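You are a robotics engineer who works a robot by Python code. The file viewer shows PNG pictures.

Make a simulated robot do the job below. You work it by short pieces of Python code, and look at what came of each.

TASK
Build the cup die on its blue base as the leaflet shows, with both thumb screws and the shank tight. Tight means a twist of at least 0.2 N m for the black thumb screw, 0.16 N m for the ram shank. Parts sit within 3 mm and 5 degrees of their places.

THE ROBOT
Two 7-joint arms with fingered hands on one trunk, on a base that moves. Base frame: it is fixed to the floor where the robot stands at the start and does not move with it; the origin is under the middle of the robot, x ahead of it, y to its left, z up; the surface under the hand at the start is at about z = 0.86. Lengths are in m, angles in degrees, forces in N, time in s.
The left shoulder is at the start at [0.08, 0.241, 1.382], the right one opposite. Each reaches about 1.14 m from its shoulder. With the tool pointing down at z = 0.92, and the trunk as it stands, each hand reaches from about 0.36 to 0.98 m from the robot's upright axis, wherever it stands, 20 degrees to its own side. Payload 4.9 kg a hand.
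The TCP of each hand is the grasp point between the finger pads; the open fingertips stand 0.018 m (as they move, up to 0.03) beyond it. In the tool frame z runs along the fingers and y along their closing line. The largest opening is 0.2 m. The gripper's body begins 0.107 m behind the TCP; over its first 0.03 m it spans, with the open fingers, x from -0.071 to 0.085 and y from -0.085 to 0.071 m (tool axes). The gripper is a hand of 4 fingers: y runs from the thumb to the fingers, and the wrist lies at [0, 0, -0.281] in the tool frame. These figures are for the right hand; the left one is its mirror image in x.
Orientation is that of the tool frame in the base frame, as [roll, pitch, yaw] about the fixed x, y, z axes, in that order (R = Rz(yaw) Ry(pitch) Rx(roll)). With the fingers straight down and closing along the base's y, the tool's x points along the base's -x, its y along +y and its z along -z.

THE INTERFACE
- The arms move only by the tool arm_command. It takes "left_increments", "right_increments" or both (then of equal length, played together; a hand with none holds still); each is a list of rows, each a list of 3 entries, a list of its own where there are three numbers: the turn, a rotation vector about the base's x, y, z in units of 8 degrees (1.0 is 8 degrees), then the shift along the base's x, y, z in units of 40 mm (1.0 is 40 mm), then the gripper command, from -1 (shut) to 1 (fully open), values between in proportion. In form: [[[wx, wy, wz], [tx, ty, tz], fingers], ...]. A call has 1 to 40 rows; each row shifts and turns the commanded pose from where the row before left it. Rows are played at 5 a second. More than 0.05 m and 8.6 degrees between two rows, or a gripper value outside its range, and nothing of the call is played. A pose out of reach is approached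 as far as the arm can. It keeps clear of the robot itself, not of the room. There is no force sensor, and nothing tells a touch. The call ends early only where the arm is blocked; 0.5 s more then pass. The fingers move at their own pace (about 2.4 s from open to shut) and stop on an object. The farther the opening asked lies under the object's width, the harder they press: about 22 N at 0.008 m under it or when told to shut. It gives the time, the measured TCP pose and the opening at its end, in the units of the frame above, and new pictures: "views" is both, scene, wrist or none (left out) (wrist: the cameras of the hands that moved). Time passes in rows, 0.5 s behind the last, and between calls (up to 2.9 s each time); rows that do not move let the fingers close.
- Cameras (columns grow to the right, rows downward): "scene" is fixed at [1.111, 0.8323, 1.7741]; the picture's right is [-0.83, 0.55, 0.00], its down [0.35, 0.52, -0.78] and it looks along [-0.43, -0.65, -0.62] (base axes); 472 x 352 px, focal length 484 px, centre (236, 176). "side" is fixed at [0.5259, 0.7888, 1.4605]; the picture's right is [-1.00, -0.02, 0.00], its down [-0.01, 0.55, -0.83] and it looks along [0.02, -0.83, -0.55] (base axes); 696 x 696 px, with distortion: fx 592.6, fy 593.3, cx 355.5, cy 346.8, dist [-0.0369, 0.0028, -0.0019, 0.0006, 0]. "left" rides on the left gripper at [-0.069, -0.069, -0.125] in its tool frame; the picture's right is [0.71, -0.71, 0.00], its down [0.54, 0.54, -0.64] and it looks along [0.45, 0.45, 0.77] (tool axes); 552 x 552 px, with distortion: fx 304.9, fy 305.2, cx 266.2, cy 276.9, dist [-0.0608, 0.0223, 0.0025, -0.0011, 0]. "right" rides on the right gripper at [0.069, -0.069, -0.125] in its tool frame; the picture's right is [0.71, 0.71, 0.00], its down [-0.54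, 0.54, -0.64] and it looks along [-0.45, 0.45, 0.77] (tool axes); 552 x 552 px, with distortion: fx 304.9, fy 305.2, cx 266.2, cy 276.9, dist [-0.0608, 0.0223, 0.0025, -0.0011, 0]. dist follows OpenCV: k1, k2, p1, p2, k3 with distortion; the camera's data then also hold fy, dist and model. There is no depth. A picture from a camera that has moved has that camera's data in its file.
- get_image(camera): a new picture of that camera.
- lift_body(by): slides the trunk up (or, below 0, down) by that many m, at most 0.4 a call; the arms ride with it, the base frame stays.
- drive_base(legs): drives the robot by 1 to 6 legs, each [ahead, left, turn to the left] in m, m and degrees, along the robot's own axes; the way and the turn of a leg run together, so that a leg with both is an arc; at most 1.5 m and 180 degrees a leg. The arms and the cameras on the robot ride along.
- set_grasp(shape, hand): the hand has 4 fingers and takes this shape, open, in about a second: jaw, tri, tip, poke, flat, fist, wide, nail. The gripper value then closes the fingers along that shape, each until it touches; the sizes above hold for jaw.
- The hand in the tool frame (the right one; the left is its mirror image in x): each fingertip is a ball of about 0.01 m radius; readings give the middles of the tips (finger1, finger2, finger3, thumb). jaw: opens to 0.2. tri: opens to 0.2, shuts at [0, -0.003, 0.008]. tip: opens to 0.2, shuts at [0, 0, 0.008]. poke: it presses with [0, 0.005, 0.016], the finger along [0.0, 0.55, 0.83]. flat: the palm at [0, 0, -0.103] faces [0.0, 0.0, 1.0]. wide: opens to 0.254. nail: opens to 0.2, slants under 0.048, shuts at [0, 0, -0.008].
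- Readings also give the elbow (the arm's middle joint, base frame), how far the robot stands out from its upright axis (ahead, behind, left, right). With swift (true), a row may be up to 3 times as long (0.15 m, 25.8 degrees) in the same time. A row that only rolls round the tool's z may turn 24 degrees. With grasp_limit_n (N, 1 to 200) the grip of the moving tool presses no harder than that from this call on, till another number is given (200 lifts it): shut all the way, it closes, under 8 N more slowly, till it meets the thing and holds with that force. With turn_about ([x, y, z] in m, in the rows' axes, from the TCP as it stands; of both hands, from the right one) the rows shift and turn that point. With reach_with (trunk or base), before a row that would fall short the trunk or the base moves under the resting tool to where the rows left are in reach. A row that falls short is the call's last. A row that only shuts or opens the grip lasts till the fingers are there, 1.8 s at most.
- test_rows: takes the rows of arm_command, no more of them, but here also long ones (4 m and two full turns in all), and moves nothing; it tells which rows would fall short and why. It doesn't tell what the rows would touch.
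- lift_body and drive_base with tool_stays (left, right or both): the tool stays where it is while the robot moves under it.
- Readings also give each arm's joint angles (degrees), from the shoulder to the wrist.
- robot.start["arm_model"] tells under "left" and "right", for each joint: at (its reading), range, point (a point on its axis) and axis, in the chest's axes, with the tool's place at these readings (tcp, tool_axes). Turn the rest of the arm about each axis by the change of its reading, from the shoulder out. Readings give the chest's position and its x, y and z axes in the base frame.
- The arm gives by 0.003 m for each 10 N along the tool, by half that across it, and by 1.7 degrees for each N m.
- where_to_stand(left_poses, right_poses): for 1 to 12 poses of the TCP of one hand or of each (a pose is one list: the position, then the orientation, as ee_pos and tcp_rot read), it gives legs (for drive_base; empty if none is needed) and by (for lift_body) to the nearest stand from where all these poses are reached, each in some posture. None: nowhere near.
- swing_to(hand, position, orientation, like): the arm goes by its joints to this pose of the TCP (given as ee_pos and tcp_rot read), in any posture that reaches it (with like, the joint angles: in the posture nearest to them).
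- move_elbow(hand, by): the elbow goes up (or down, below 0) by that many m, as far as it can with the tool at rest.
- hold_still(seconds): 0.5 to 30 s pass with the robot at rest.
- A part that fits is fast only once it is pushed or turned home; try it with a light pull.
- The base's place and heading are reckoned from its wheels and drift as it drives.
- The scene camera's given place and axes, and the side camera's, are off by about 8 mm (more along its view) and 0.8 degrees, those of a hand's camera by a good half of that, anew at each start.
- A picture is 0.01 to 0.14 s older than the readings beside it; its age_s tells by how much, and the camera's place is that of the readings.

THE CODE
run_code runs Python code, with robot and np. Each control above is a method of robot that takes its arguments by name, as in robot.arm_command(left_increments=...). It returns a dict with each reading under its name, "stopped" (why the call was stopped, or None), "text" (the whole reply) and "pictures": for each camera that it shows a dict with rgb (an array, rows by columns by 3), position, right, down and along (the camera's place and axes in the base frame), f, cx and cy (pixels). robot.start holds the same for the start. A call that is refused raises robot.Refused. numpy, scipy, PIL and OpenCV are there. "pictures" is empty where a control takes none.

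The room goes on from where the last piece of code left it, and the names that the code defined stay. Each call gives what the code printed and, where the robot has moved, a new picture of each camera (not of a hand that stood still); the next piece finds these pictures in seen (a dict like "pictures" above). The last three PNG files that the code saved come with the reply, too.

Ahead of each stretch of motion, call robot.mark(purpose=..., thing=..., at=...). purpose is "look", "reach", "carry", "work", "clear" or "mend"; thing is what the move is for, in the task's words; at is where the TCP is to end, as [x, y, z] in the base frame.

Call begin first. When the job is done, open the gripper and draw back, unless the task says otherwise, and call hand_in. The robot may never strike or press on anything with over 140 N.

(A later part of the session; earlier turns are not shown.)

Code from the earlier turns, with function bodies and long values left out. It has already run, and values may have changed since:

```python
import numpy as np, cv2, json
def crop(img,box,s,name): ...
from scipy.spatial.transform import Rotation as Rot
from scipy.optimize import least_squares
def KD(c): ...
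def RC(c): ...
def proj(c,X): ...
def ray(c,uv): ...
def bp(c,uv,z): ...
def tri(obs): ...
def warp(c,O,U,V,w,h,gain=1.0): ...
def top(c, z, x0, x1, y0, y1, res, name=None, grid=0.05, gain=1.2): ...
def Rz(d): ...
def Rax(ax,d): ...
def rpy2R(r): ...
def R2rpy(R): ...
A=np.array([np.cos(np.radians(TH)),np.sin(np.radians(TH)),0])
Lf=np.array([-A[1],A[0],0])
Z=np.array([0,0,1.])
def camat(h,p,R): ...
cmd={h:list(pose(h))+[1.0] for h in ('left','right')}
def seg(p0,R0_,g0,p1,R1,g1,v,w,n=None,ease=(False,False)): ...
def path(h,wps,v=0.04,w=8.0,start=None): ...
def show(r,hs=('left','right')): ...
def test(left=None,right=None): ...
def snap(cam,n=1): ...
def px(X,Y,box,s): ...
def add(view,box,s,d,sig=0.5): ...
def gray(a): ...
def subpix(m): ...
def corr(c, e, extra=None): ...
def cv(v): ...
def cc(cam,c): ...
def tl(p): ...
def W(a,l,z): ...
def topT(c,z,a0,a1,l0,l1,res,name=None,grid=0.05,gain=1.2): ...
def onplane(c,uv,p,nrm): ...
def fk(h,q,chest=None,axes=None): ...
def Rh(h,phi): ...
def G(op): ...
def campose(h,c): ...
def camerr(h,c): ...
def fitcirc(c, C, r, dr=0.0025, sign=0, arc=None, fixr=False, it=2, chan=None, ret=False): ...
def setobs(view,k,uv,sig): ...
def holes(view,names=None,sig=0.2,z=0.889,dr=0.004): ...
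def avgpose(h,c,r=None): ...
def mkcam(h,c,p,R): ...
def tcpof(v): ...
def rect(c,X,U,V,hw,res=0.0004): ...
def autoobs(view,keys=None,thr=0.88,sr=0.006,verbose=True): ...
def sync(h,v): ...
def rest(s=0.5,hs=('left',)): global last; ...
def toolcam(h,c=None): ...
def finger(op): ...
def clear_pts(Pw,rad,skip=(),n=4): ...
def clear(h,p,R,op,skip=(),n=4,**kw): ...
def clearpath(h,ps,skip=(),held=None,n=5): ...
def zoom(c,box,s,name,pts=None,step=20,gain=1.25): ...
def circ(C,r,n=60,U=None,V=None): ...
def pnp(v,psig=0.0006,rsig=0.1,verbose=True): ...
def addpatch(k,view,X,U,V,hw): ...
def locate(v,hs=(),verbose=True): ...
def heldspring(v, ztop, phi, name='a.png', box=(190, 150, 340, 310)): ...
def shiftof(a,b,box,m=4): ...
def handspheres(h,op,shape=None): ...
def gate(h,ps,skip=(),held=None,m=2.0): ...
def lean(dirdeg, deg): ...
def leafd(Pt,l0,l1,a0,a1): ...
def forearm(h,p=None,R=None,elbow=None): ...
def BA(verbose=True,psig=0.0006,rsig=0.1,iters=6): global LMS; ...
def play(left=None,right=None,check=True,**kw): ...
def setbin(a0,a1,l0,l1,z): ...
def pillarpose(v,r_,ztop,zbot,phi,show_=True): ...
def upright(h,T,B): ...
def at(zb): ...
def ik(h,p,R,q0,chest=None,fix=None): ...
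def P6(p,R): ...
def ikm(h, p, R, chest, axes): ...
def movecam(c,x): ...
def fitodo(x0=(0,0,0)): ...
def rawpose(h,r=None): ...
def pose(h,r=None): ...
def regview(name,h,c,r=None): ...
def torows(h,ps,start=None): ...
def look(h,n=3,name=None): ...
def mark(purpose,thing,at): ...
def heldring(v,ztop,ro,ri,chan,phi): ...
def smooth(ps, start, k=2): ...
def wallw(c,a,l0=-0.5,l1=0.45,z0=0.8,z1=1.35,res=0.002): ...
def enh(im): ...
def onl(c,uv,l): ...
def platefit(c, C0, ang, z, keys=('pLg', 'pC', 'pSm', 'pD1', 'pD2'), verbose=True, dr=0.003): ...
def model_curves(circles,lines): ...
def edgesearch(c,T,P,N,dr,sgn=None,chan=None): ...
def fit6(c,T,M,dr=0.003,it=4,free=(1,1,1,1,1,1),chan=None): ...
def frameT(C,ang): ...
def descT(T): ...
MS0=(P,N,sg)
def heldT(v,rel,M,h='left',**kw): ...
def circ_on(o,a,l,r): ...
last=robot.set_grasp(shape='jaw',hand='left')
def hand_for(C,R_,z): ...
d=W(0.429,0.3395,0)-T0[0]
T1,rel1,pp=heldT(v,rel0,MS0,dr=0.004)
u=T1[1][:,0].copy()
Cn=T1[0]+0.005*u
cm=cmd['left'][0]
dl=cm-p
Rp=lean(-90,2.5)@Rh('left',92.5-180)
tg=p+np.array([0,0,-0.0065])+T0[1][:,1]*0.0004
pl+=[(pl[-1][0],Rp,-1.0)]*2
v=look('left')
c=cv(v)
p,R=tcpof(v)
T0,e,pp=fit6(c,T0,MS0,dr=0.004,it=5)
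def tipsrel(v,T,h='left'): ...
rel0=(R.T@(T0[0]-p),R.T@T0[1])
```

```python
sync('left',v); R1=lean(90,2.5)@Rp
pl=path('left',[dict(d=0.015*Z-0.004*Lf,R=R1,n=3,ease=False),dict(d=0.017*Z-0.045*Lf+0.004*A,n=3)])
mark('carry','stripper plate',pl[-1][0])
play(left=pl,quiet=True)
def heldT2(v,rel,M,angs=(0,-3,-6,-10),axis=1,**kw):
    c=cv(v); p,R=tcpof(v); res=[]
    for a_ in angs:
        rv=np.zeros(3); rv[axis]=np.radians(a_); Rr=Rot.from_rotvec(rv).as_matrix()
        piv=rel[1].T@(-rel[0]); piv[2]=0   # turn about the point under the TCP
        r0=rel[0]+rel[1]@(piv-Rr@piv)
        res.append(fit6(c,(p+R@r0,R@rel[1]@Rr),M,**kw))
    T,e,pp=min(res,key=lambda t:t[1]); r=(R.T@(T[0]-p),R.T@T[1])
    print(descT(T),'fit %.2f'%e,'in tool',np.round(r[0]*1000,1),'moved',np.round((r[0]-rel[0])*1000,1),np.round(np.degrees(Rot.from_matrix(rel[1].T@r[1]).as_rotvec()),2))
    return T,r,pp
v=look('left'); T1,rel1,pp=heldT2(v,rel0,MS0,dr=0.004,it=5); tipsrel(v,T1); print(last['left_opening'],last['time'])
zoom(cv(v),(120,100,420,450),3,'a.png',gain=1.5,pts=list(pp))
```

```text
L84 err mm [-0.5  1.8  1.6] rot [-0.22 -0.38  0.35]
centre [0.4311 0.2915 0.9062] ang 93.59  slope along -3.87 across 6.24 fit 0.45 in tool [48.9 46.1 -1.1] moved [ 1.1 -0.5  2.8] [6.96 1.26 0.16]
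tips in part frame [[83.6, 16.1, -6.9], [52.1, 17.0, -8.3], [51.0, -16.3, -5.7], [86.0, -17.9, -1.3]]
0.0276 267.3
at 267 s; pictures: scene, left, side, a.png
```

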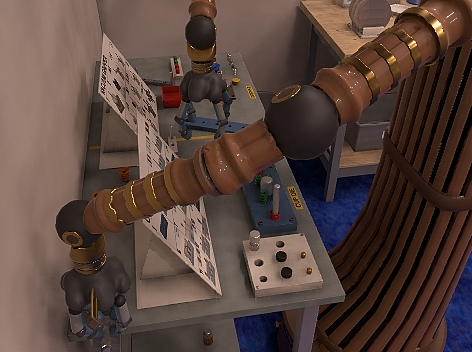

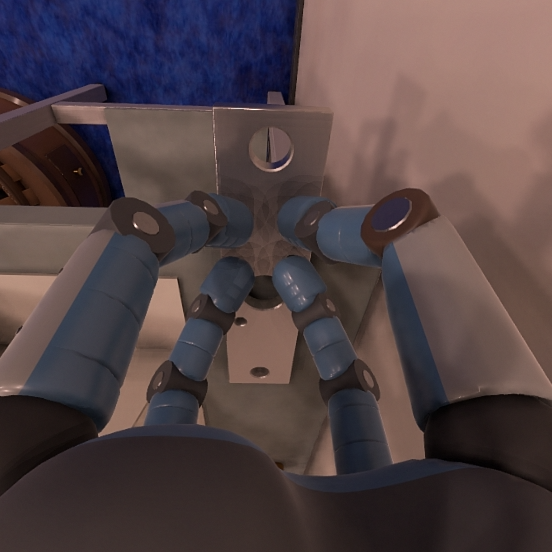

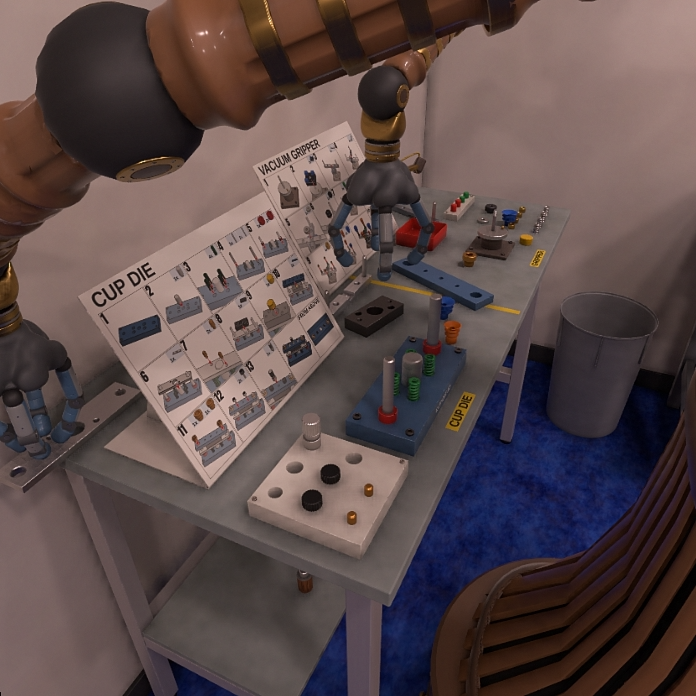

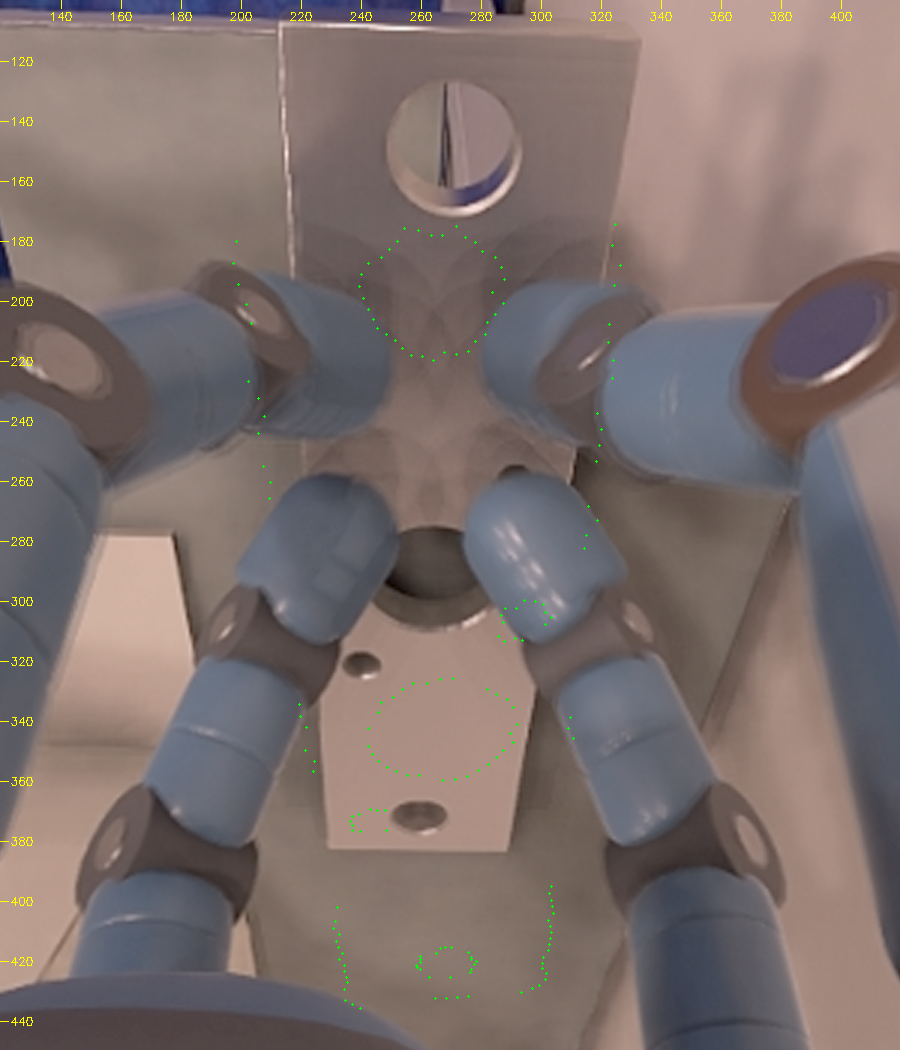

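```python
v=look('left'); c=cv(v); p,R=tcpof(v)
Cb=bp(c,(271,149),0.8725); Cs=bp(c,(259,372),0.8725); print(tl(Cb),tl(Cs),np.linalg.norm(Cb-Cs))
d=Cb-Cs; T0,e,pp=fit6(c,frameT((Cb+Cs)/2,np.degrees(np.arctan2(d@Lf,d@A))),MS0,dr=0.003,it=5,free=(1,1,1,0,0,1)); print(descT(T0),e)
topT(c,T0[0][2]-0.01,0.30,0.53,0.17,0.46,0.0003,'a.png',grid=0.02,gain=1.5)
print(last['left_fingertips'],tl(p))
```

```text
L85 err mm [-0.4  1.8  1.7] rot [-0.21 -0.39  0.34]
[0.4279 0.4055 0.8725] [0.4287 0.204  0.8725] 0.20156769979736952
centre [0.4284 0.3058 0.8729] ang 90.32  slope along 0.00 across 0.00 0.16603586956805708
[[-0.0223, 0.0002, 0.0094], [-0.0005, 0.0229, 0.0086], [0.0236, -0.0002, 0.0098], [-0.0001, -0.0262, 0.008]] [0.4259 0.3585 0.9051]
at 268 s; pictures: a.png
```

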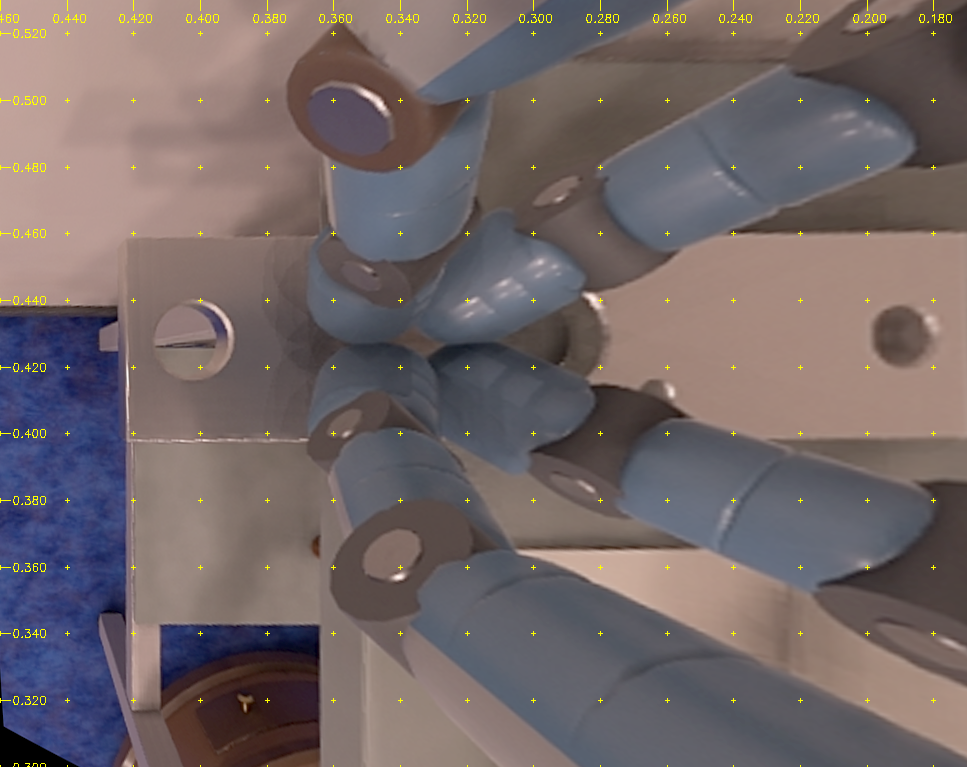

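```python
sync('left',v); Rp=Rh('left',90.3-180); Cg=T0[0].copy()
pl=path('left',[dict(g=G(0.08),hold=1),dict(p=[*Cg[:2],0.897],R=Rp,g=G(0.104),n=3)])
gate('left',pl,skip=('strip',),m=2)
mark('mend','stripper plate',pl[-1][0])
play(left=pl,quiet=True)
v=look('left'); c=cv(v); p,R=tcpof(v)
T0,e,pp=fit6(c,T0,MS0,dr=0.003,it=4,free=(1,1,1,0,0,1)); print(descT(T0),e); tipsrel(v,T0); assert e<0.3
sync('left',v); Cg=T0[0].copy(); zt=T0[0][2]+0.0075
pl=path('left',[dict(p=[*Cg[:2],zt+0.002],R=Rp,n=2,ease=False),dict(p=[*Cg[:2],zt],g=G(0.096),n=1,ease=False)])
pl+=[(pl[-1][0],Rp,-1.0)]*2
mark('reach','stripper plate',pl[-1][0])
play(left=pl,quiet=True,grasp_limit_n=200)
v=look('left'); c=cv(v); p,R=tcpof(v)
T0,e,pp=fit6(c,T0,MS0,dr=0.003,it=4,free=(1,1,1,0,0,1)); print(descT(T0),e,last['left_opening']); tipsrel(v,T0); assert e<0.3
rel0=(R.T@(T0[0]-p),R.T@T0[1])
d=W(0.4275,0.3395,0)-T0[0]; d[2]=0.0
pl=path('left',[dict(d=d,v=0.012)])
mark('carry','stripper plate',p+d)
play(left=pl,quiet=True)
v=look('left'); T1,rel1,pp=heldT(v,rel0,MS0,dr=0.004); tipsrel(v,T1); p,R=tcpof(v); print(tl(p),tl(cmd['left'][0]))
topT(cv(v),T1[0][2]-0.01,0.30,0.53,0.25,0.48,0.00025,'a.png',grid=0.02,gain=1.5)
```

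```text
clear [(13.1, 'wall'), (16.6, 'sB2'), (17.7, 'stand1'), (18.0, 'table'), (18.9, 'sB3')]
L86 err mm [-0.1 -2.5 -1.2] rot [ 0.23  0.15 -0.18]
centre [0.4289 0.3044 0.8714] ang 90.31  slope along 0.00 across 0.00 0.14613003296449004
tips in part frame [[42.8, 43.8, 16.8], [-43.4, 44.1, 16.3], [-44.8, -41.6, 15.3], [41.8, -42.9, 16.0]]
L87 err mm [-0.1  1.4  1.2] rot [-0.02 -0.06 -0.43]
centre [0.4287 0.305  0.8735] ang 90.14  slope along 0.00 across 0.00 0.17725656860653966 0.0825
tips in part frame [[29.9, 35.8, 1.2], [-28.4, 35.9, 0.3], [-27.7, -36.3, 0.8], [36.1, -35.5, -0.6]]
L88 err mm [ 0.5 -0.2  1.3] rot [-0.09  0.12 -0.23]
centre [0.428  0.3375 0.8729] ang 90.28  slope along -0.15 across 0.08 fit 0.16 in tool [0.7 1.  7.4] moved [0.3 0.4 0.8] [-0.07  0.02 -0.07]
tips in part frame [[31.5, 34.9, 1.1], [-27.9, 35.4, 0.7], [-28.2, -36.0, 2.0], [35.7, -34.7, 0.7]]
[0.4281 0.3387 0.8802] [0.4277 0.3389 0.8789]
at 274 s; pictures: scene, left, side, a.png
```

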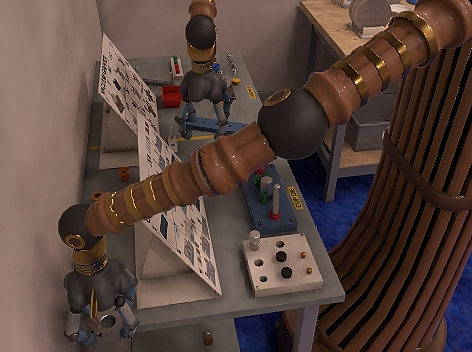

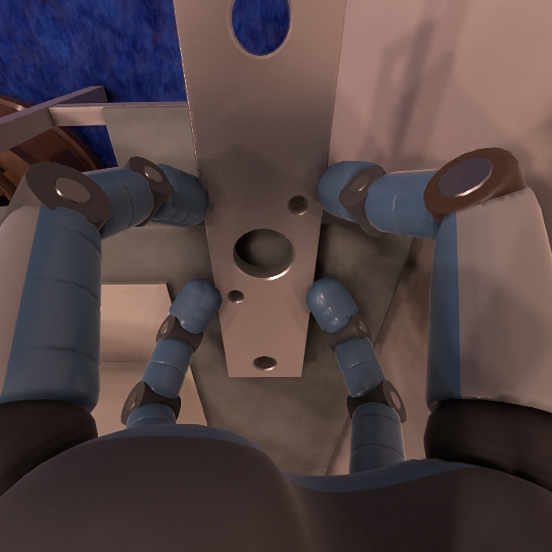

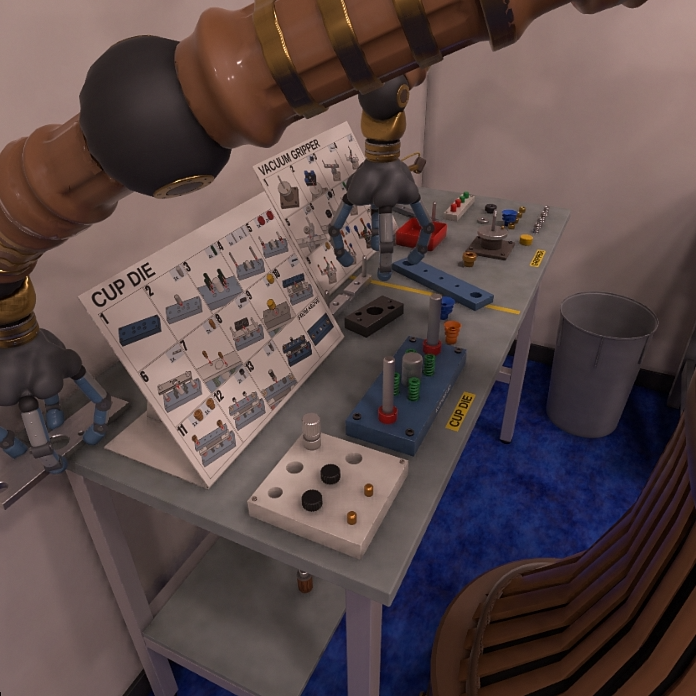

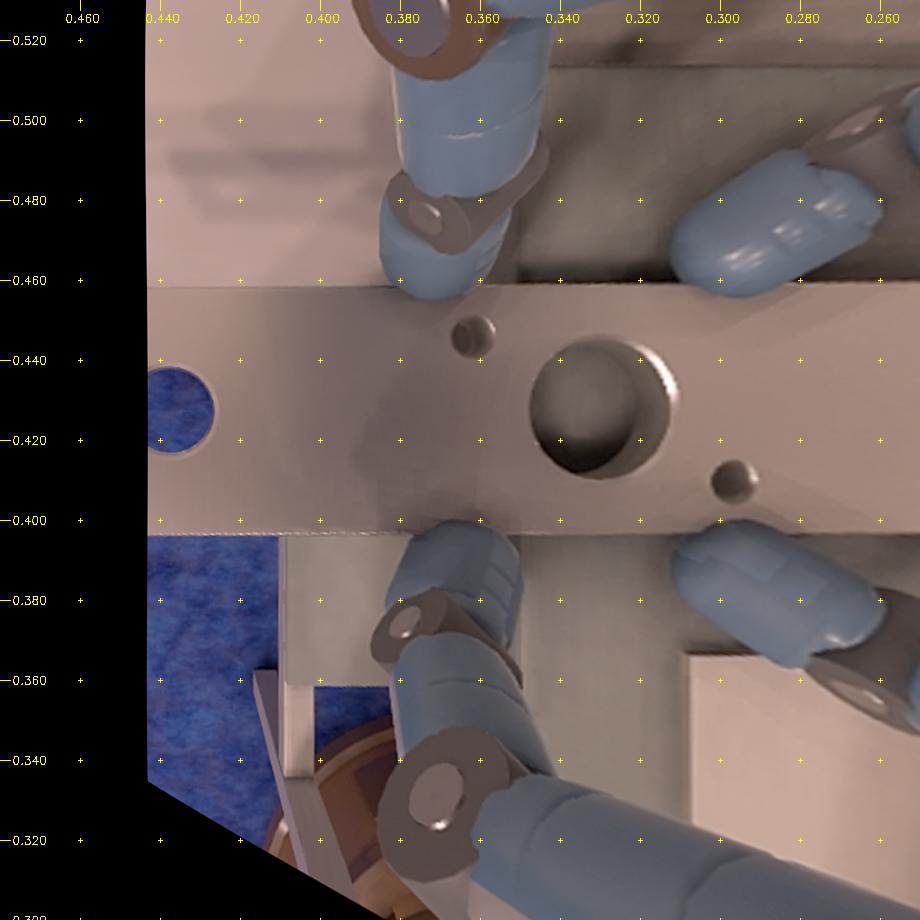

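```python
sync('left',v); Rv=Rh('left',90.3-180); R15=lean(90,15)@Rv
top=T1[0][2]; cen=W(tl(T1[0])[0],0.340,top-0.011+0.0005)
tg=cen-0.008*R15[:,2]
pl=path('left',[dict(g=G(0.102),hold=1),dict(p=tg,R=R15,n=3)])
for p_,R_,g in pl:
    tp=[tl(p_+R_@np.array(t)) for t in ([-0.061,0,0.008],[0,0.061,0.008])]; print(np.round(tp,4).tolist())
print(clear('left',tg,R15,0.102,skip=('strip','table')),forearm('left',tg,R15))
mark('reach','stripper plate',tg)
play(left=pl,quiet=True)
v=look('left'); c=cv(v); p,R=tcpof(v); print(last['left_opening'],last['left_joint angles'],tl(p))
T0,e,pp=fit6(c,T1,MS0,dr=0.004,it=5); print(descT(T0),e); tipsrel(v,T0)
zoom(c,(100,0,460,420),2.5,'a.png',gain=1.5,pts=list(pp))
```

```text
[[0.3849, 0.3818, 0.8722], [0.385, 0.2955, 0.8724]]
[[0.3848, 0.382, 0.8666], [0.3851, 0.2959, 0.8727]]
[[0.3848, 0.3819, 0.8611], [0.3851, 0.2965, 0.873]]
[[0.3847, 0.3817, 0.8556], [0.3851, 0.2973, 0.8733]]
[[0.3846, 0.3816, 0.8526], [0.3851, 0.2979, 0.8735]]
[[0.3846, 0.3814, 0.8513], [0.3851, 0.2981, 0.8736]]
[(7.7, 'stand1'), (13.8, 'wall'), (55.9, 'sB2'), (58.1, 'sB1')] [(48.0, 'wall'), (74.2, 'leaf1'), (168.3, 'sB8')]
L89 err mm [ 0.2  3.3 -1.8] rot [-0.34 -0.23  0.12]
0.1022 [18.8, 64.0, -100.0, 16.4, 108.8, -63.6, -145.9] [0.4282 0.3454 0.8683]
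centre [0.4271 0.339  0.872 ] ang 90.46  slope along -0.17 across 0.18 0.1802933556572045
tips in part frame [[45.4, 41.5, -23.0], [-38.2, 41.9, 0.3], [-38.1, -44.7, -0.1], [45.4, -43.7, -22.5]]
at 277 s; pictures: scene, left, side, a.png
```

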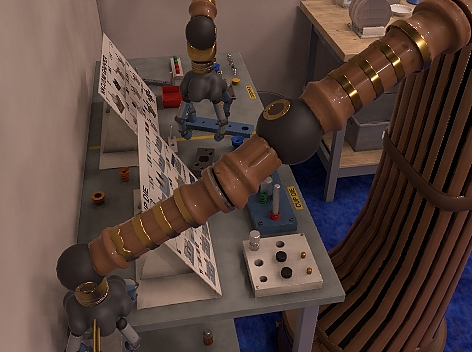

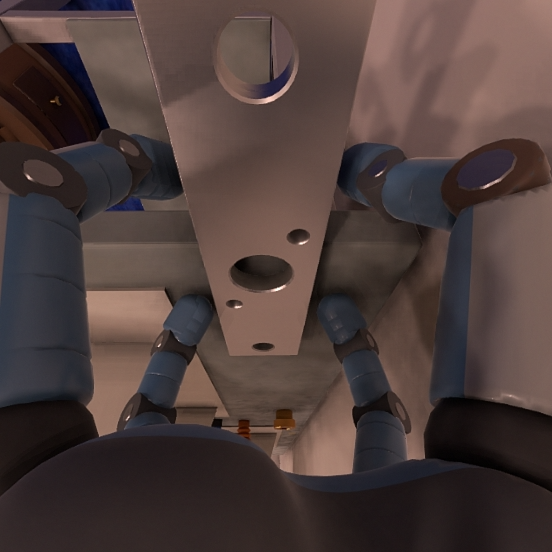

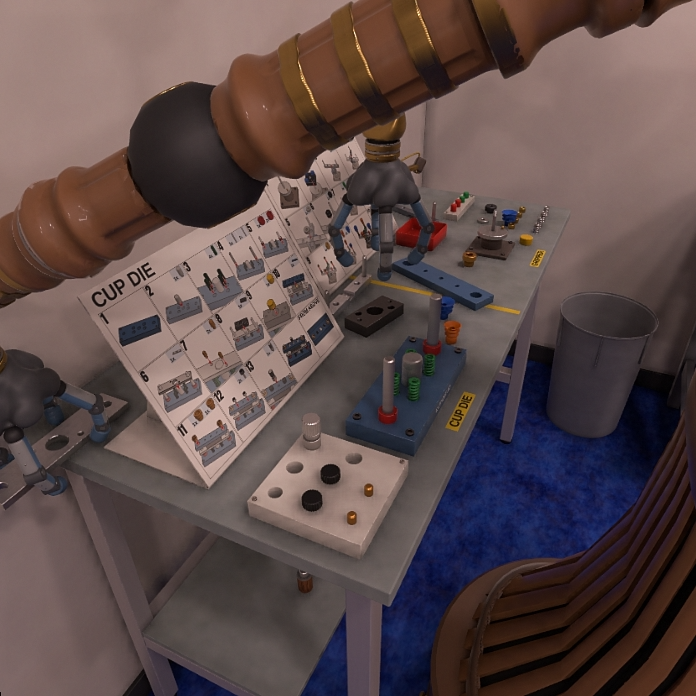

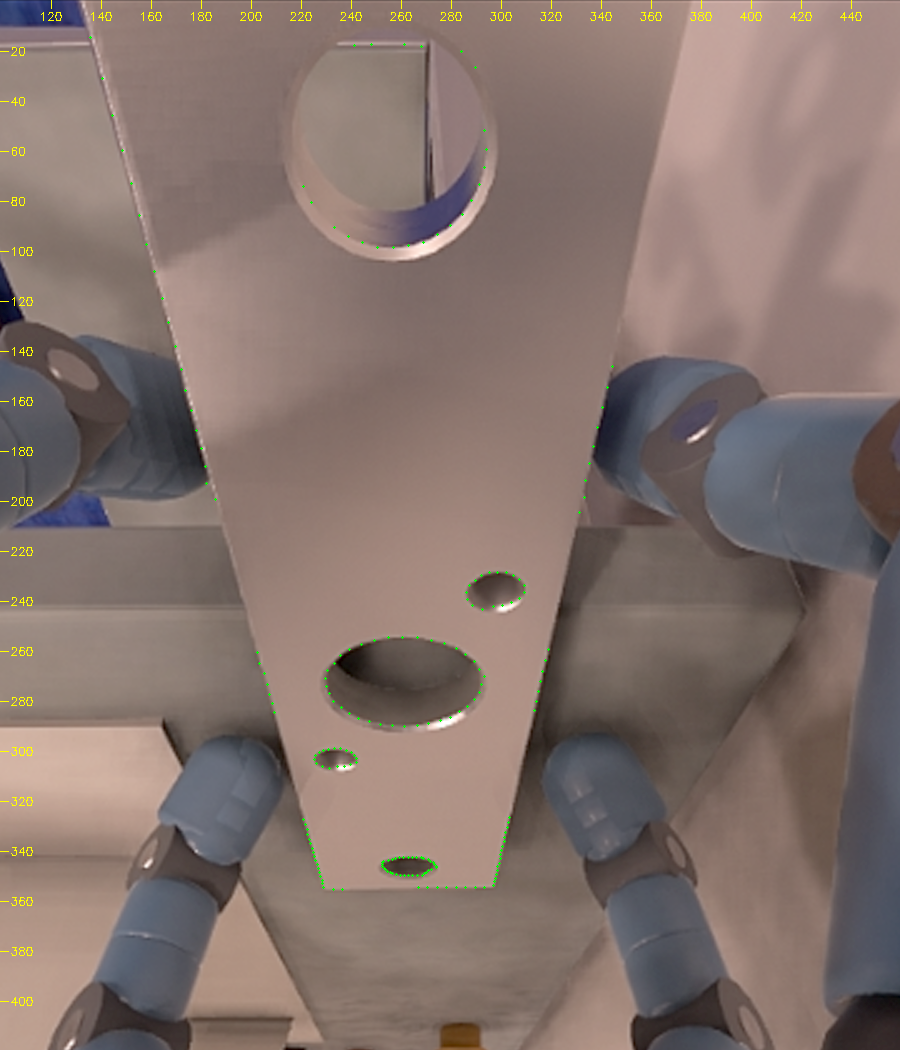

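```python
sync('left',v)
tg=p+T0[1]@np.array([-0.0025,0.0012,0.0003])
pl=path('left',[dict(p=tg,R=R15,g=G(0.094),n=2,ease=False)])
pl+=[(pl[-1][0],R15,-1.0)]*2
mark('reach','stripper plate',tg)
play(left=pl,quiet=True,grasp_limit_n=200)
v=look('left'); c=cv(v); p,R=tcpof(v); print(last['left_opening'],last['left_fingertips'])
def tiltT(T,deg,x0=-0.12):
    Rr=Rot.from_rotvec([0,-np.radians(deg),0]).as_matrix(); piv=np.array([x0,0,-0.01])
    return (T[0]+T[1]@(piv-Rr@piv),T[1]@Rr)
T1,e,pp=min((fit6(c,tiltT(T0,a_),MS0,dr=0.004,it=5) for a_ in (0,1.5,3,5,7)),key=lambda t:t[1]); print(descT(T1),e); tipsrel(v,T1)
zoom(c,(100,0,460,420),2.5,'a.png',gain=1.5,pts=list(pp))
```

```text
L90 err mm [ 1.  -4.2  0.2] rot [-0.75  0.21 -0.02]
0.078 [[-0.0432, 0.0043, 0.0056], [-0.0015, 0.0484, 0.0058], [0.0476, -0.0027, 0.0053], [0.0, -0.0424, 0.0057]]
centre [0.4265 0.3322 0.8741] ang 92.17  slope along 0.57 across 0.85 0.22077408016542077
tips in part frame [[32.3, 30.8, -19.0], [-25.9, 34.7, -2.2], [-26.8, -36.2, -1.0], [32.5, -32.8, -18.8]]
at 279 s; pictures: scene, left, side, a.png
```

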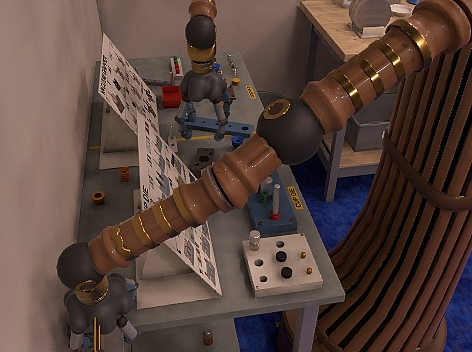

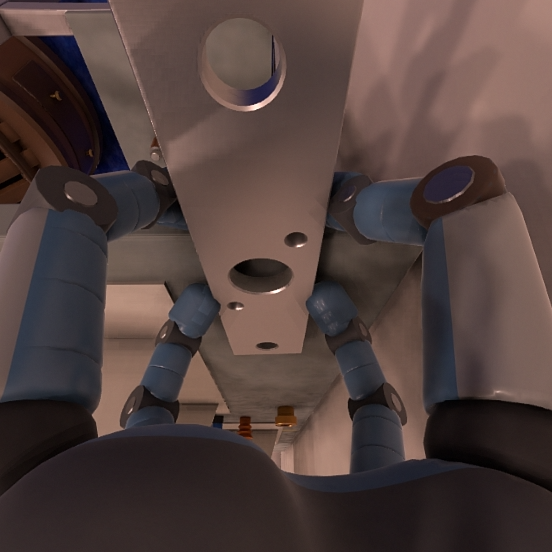

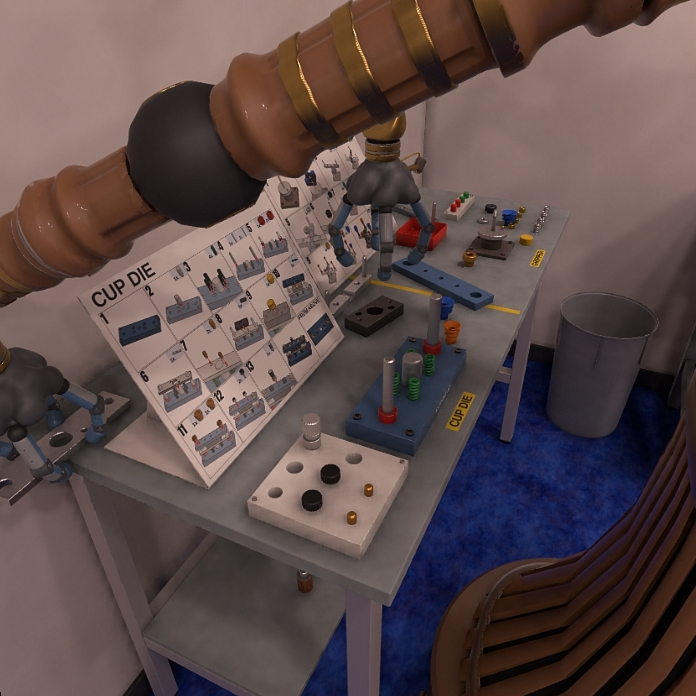

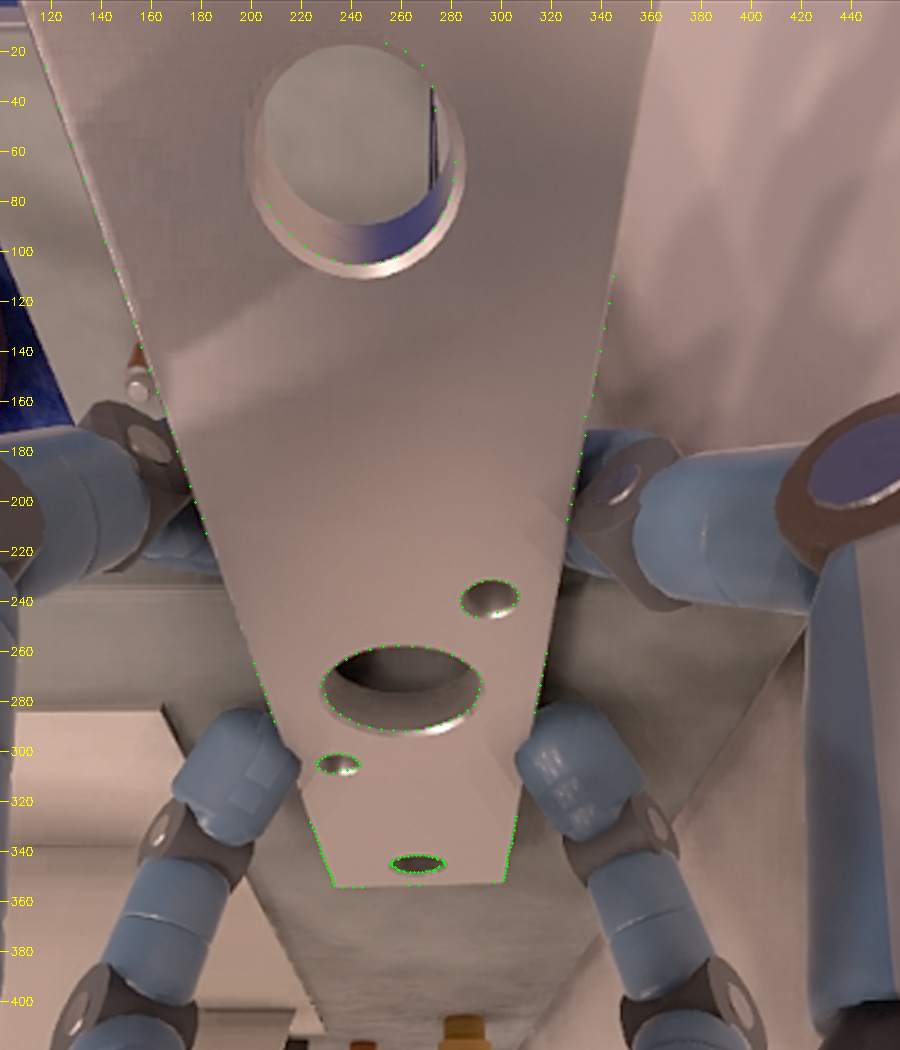

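```python
sync('left',v); tips=np.array([p+R@np.array(t) for t in last['left_fingertips']]); piv=tips[1:3].mean(0); print(tl(piv))
def arc(p,R,piv,dirdeg,deg,n,shift=(0,0,0),g=-1.0):
    out=[]; wts=np.r_[0.6,np.ones(n-2),0.6] if n>2 else np.ones(n)
    for t in np.cumsum(wts)/wts.sum():
        Q=lean(dirdeg,deg*t); out.append((piv+Q@(p-piv)+np.array(shift)*t,Q@R,g))
    return out
pl=arc(p,R,piv,-88,17,5,shift=(0,0,-0.001))
mark('work','stripper plate',pl[-1][0])
play(left=pl,quiet=True)
v=look('left'); c=cv(v); p,R=tcpof(v); print(last['left_opening'],last['left_fingertips'])
T2,e,pp=min((fit6(c,(tiltT(T1,a_)[0]+dl_*Lf,tiltT(T1,a_)[1]),MS0,dr=0.004,it=5) for a_ in (0,2,4,6,8,10) for dl_ in (-0.004,0,0.004)),key=lambda t:t[1]); print(descT(T2),e); tipsrel(v,T2)
print([tl(p+R@np.array(t)).tolist() for t in last['left_fingertips']])
zoom(c,(100,0,460,420),2.5,'a.png',gain=1.5,pts=list(pp))
```

```text
[0.4283 0.3059 0.8723]
L91 err mm [-2.2  3.7 -3.4] rot [ 1.01 -0.42  0.26]
0.0557 [[-0.0202, -0.0043, 0.0001], [0.0043, 0.025, -0.0002], [0.0259, 0.0024, 0.0015], [0.0001, -0.0232, 0.0009]]
centre [0.4262 0.3308 0.8814] ang 92.77  slope along 4.37 across -4.18 0.5753873717786474
tips in part frame [[28.3, 11.1, -8.0], [-9.6, 15.8, -6.0], [-10.1, -15.3, -10.2], [26.2, -16.5, -11.0]]
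[[0.41440054332926785, 0.35912055790072017, 0.8748057680634831], [0.41140220168005154, 0.3210628315936913, 0.8736018512499716], [0.44263049907722374, 0.32217156224376764, 0.8716591320166943], [0.4421193939257016, 0.35845974325254504, 0.873724728927587]]
at 281 s; pictures: scene, left, side, a.png
```

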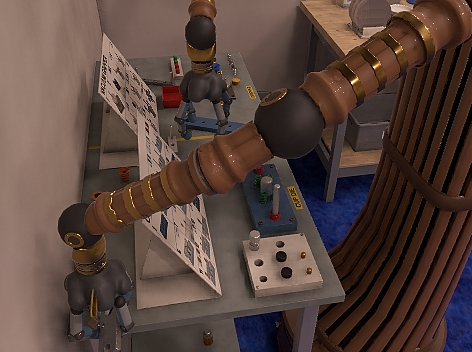

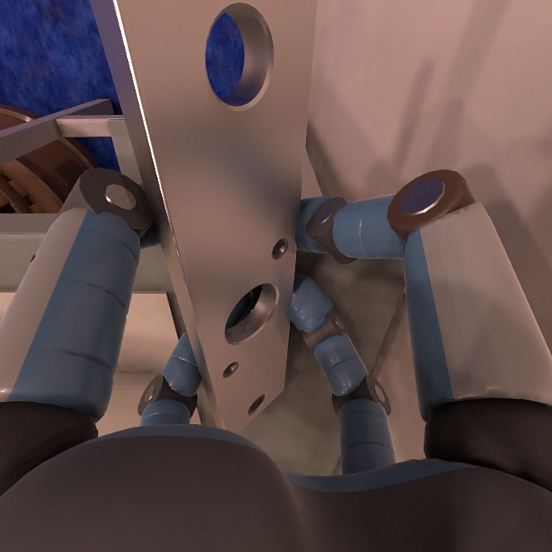

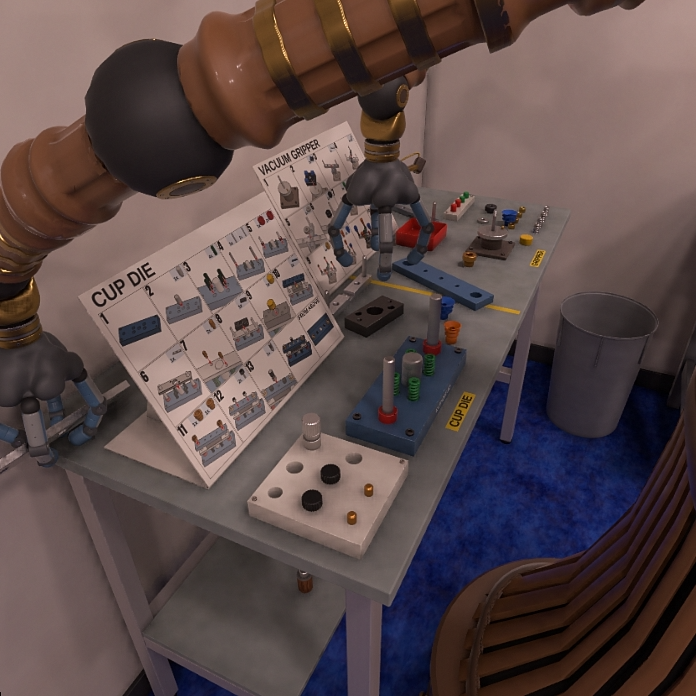

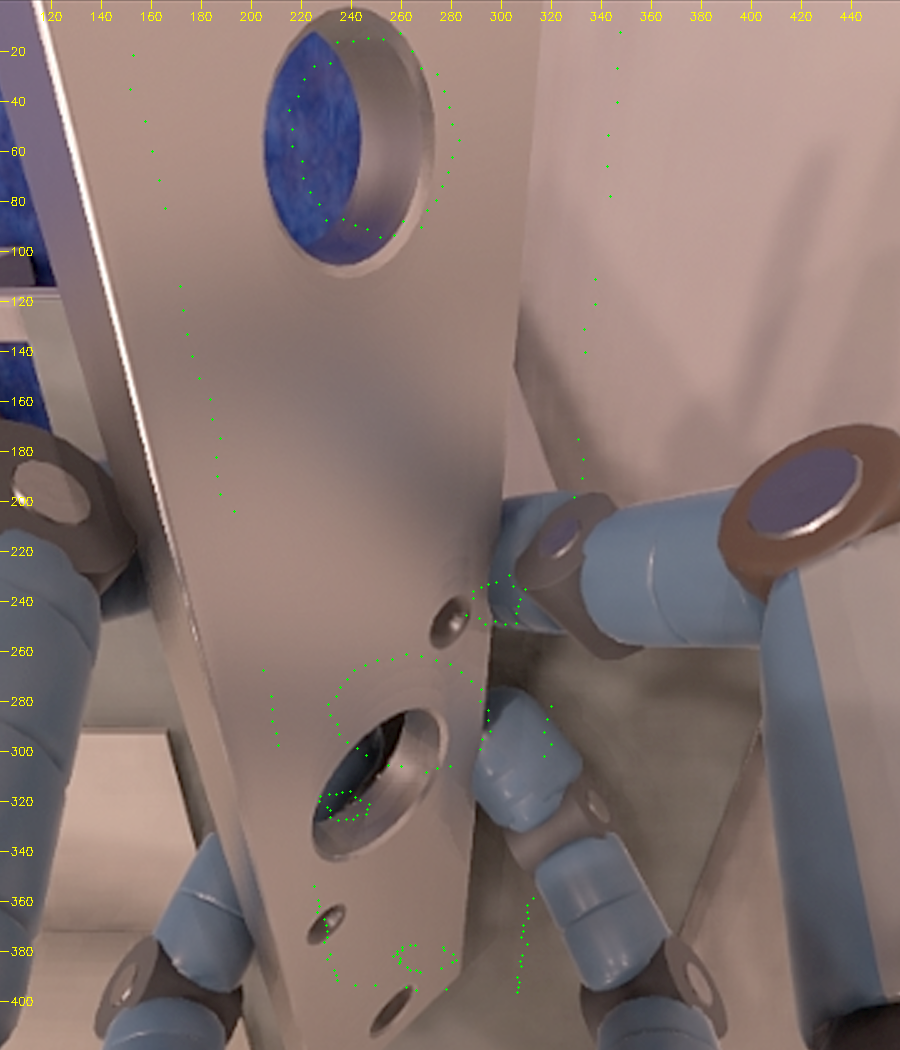

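```python
v=look('left'); c=cv(v); p,R=tcpof(v)
zoom(c,(100,0,460,440),2.5,'a.png',gain=1.5)
def pnpT(c,obs,T):
    X=np.array([o[0] for o in obs],float); uv=np.array([o[1] for o in obs],float)
    def Tx(x): return (T[0]+x[:3],T[1]@Rot.from_rotvec(x[3:]).as_matrix())
    s=least_squares(lambda x:(proj(c,X@Tx(x)[1].T+Tx(x)[0])-uv).ravel(),np.zeros(6),x_scale=[.001]*3+[.01]*3); return Tx(s.x),np.abs(s.fun).mean()
Tg=(T1[0]+0.02*Z,T1[1]@Rot.from_rotvec([np.radians(35),0,0]).as_matrix())
Tq,e=pnpT(c,[((0.1,0,0),(240,57)),((0,0,0),(251,313)),((-0.1,0,0),(257,404)),((0.03,-0.017,0),(280,248)),((-0.03,0.017,0),(230,369))],Tg); print(descT(Tq),e)
T2,e,pp=fit6(c,Tq,MS0,dr=0.003,it=4); print(descT(T2),e); tipsrel(v,T2)
for x_,y_ in ((-0.12,-0.029),(-0.12,0.029),(0,-0.029),(0.12,-0.029),(0.12,0.029)): print(x_,y_,tl(T2[0]+T2[1]@np.array([x_,y_,-0.01])))
zoom(c,(100,0,460,440),2.5,'b.png',gain=1.5,pts=list(pp))
```

```text
L92 err mm [-2.2  3.7 -3.4] rot [ 1.01 -0.42  0.26]
centre [0.4211 0.3314 0.9022] ang 90.54  slope along 6.12 across 43.80 0.3821765481779039
centre [0.421  0.3306 0.9013] ang 90.58  slope along 5.95 across 44.70 0.3205930484808413
tips in part frame [[25.7, -16.3, -25.2], [-12.2, -12.0, -25.6], [-11.6, -35.5, -5.0], [24.7, -36.6, -6.3]]
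-0.12 -0.029 [0.4356 0.2142 0.8615]
-0.12 0.029 [0.3946 0.2095 0.9023]
0 -0.029 [0.4344 0.3335 0.8739]
0.12 -0.029 [0.4332 0.4529 0.8863]
0.12 0.029 [0.3922 0.4482 0.9271]
at 281 s; pictures: a.png, b.png
```

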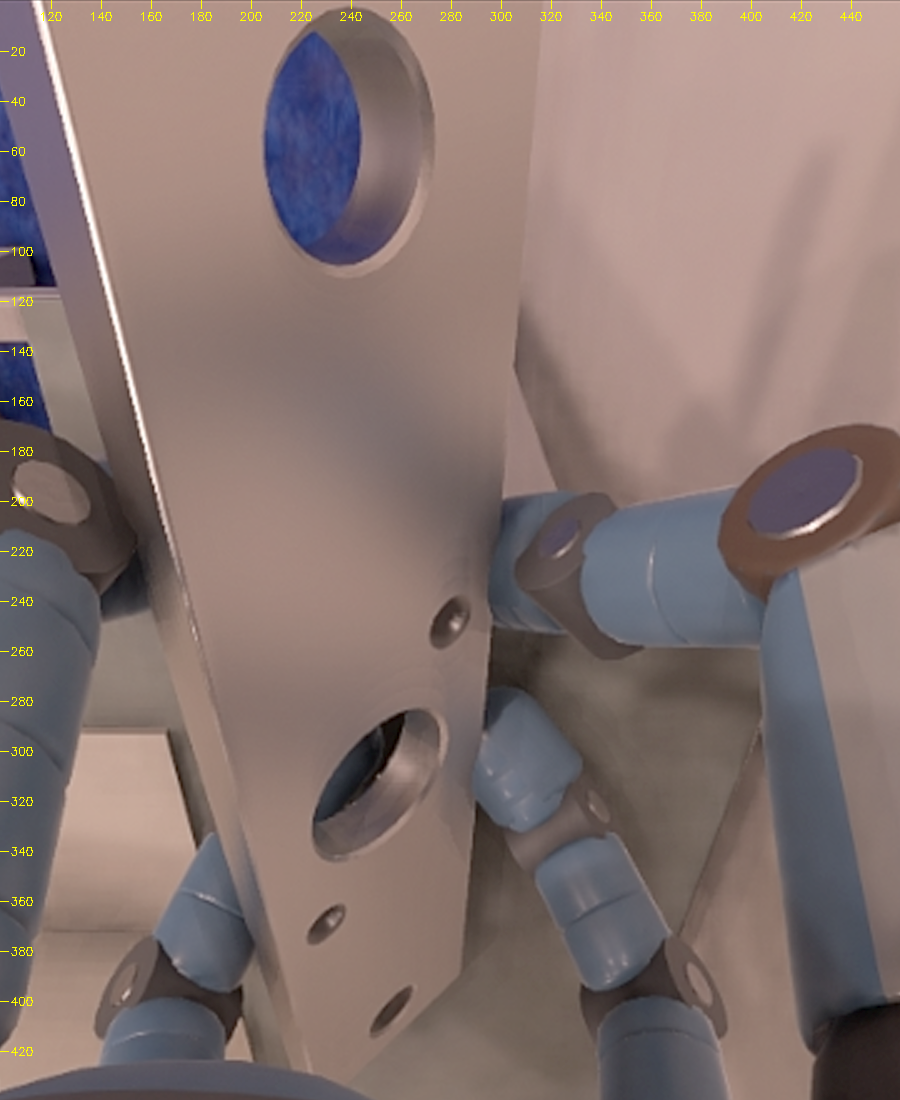

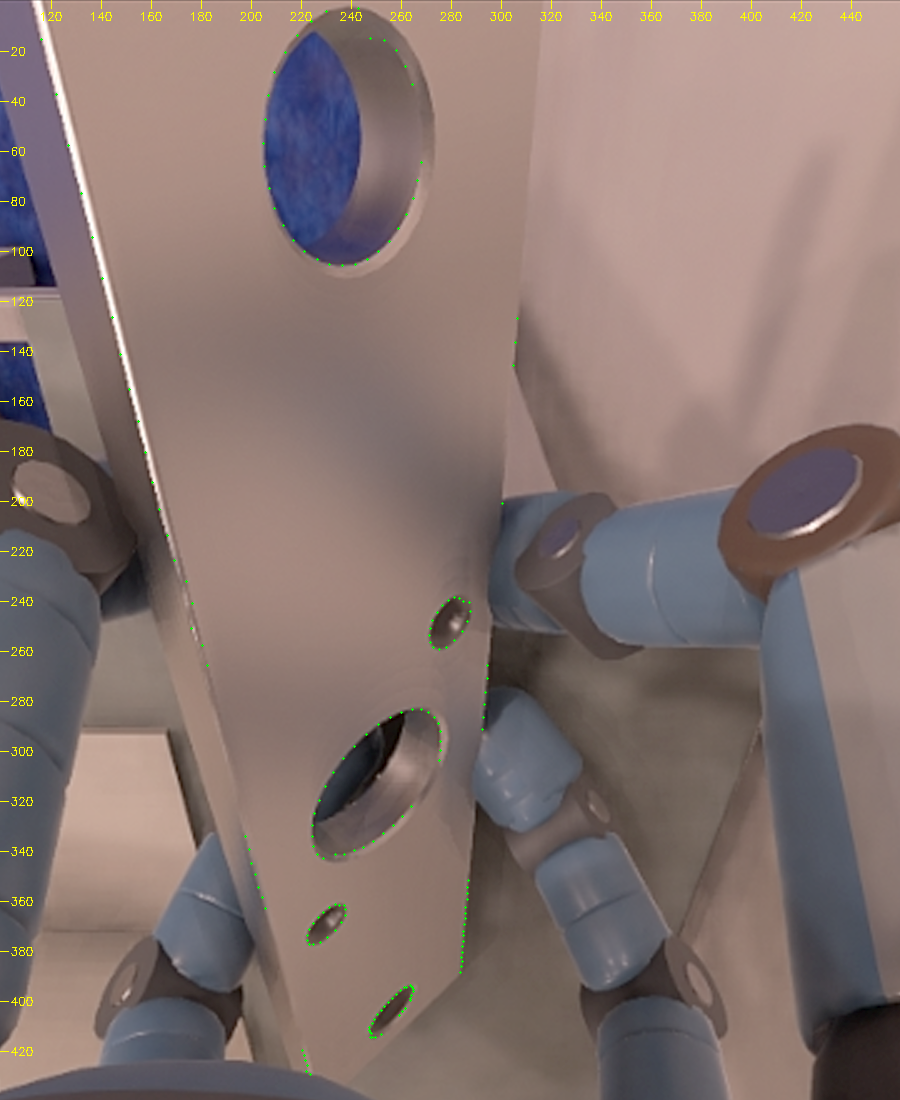

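```python
p_,R_=cmd['left'][0],cmd['left'][1]
pl=[(p_+np.array([0,0,0.0004*(i+1)]),R_,G(o)) for i,o in enumerate(np.arange(0.056,0.1051,0.006))]
mark('mend','stripper plate',p_)
play(left=pl,quiet=True)
v=look('left'); c=cv(v); p,R=tcpof(v); print(last['left_opening'],last['left_fingertips'])
print([tl(p+R@np.array(t)).round(4).tolist() for t in last['left_fingertips']])
zoom(c,(100,0,460,440),2.5,'a.png',gain=1.5)
```

```text
L93 err mm [-0.6  1.6  0.3] rot [ 0.92 -0.38  0.13]
0.1062 [[-0.061, 0.0003, 0.0082], [0.0007, 0.0697, 0.0087], [0.0614, 0.0005, 0.0078], [0.0001, -0.0612, 0.0083]]
[[0.3836, 0.3827, 0.8753], [0.3789, 0.29, 0.8712], [0.4707, 0.2967, 0.8715], [0.4703, 0.3837, 0.8744]]
at 284 s; pictures: scene, left, side, a.png
```

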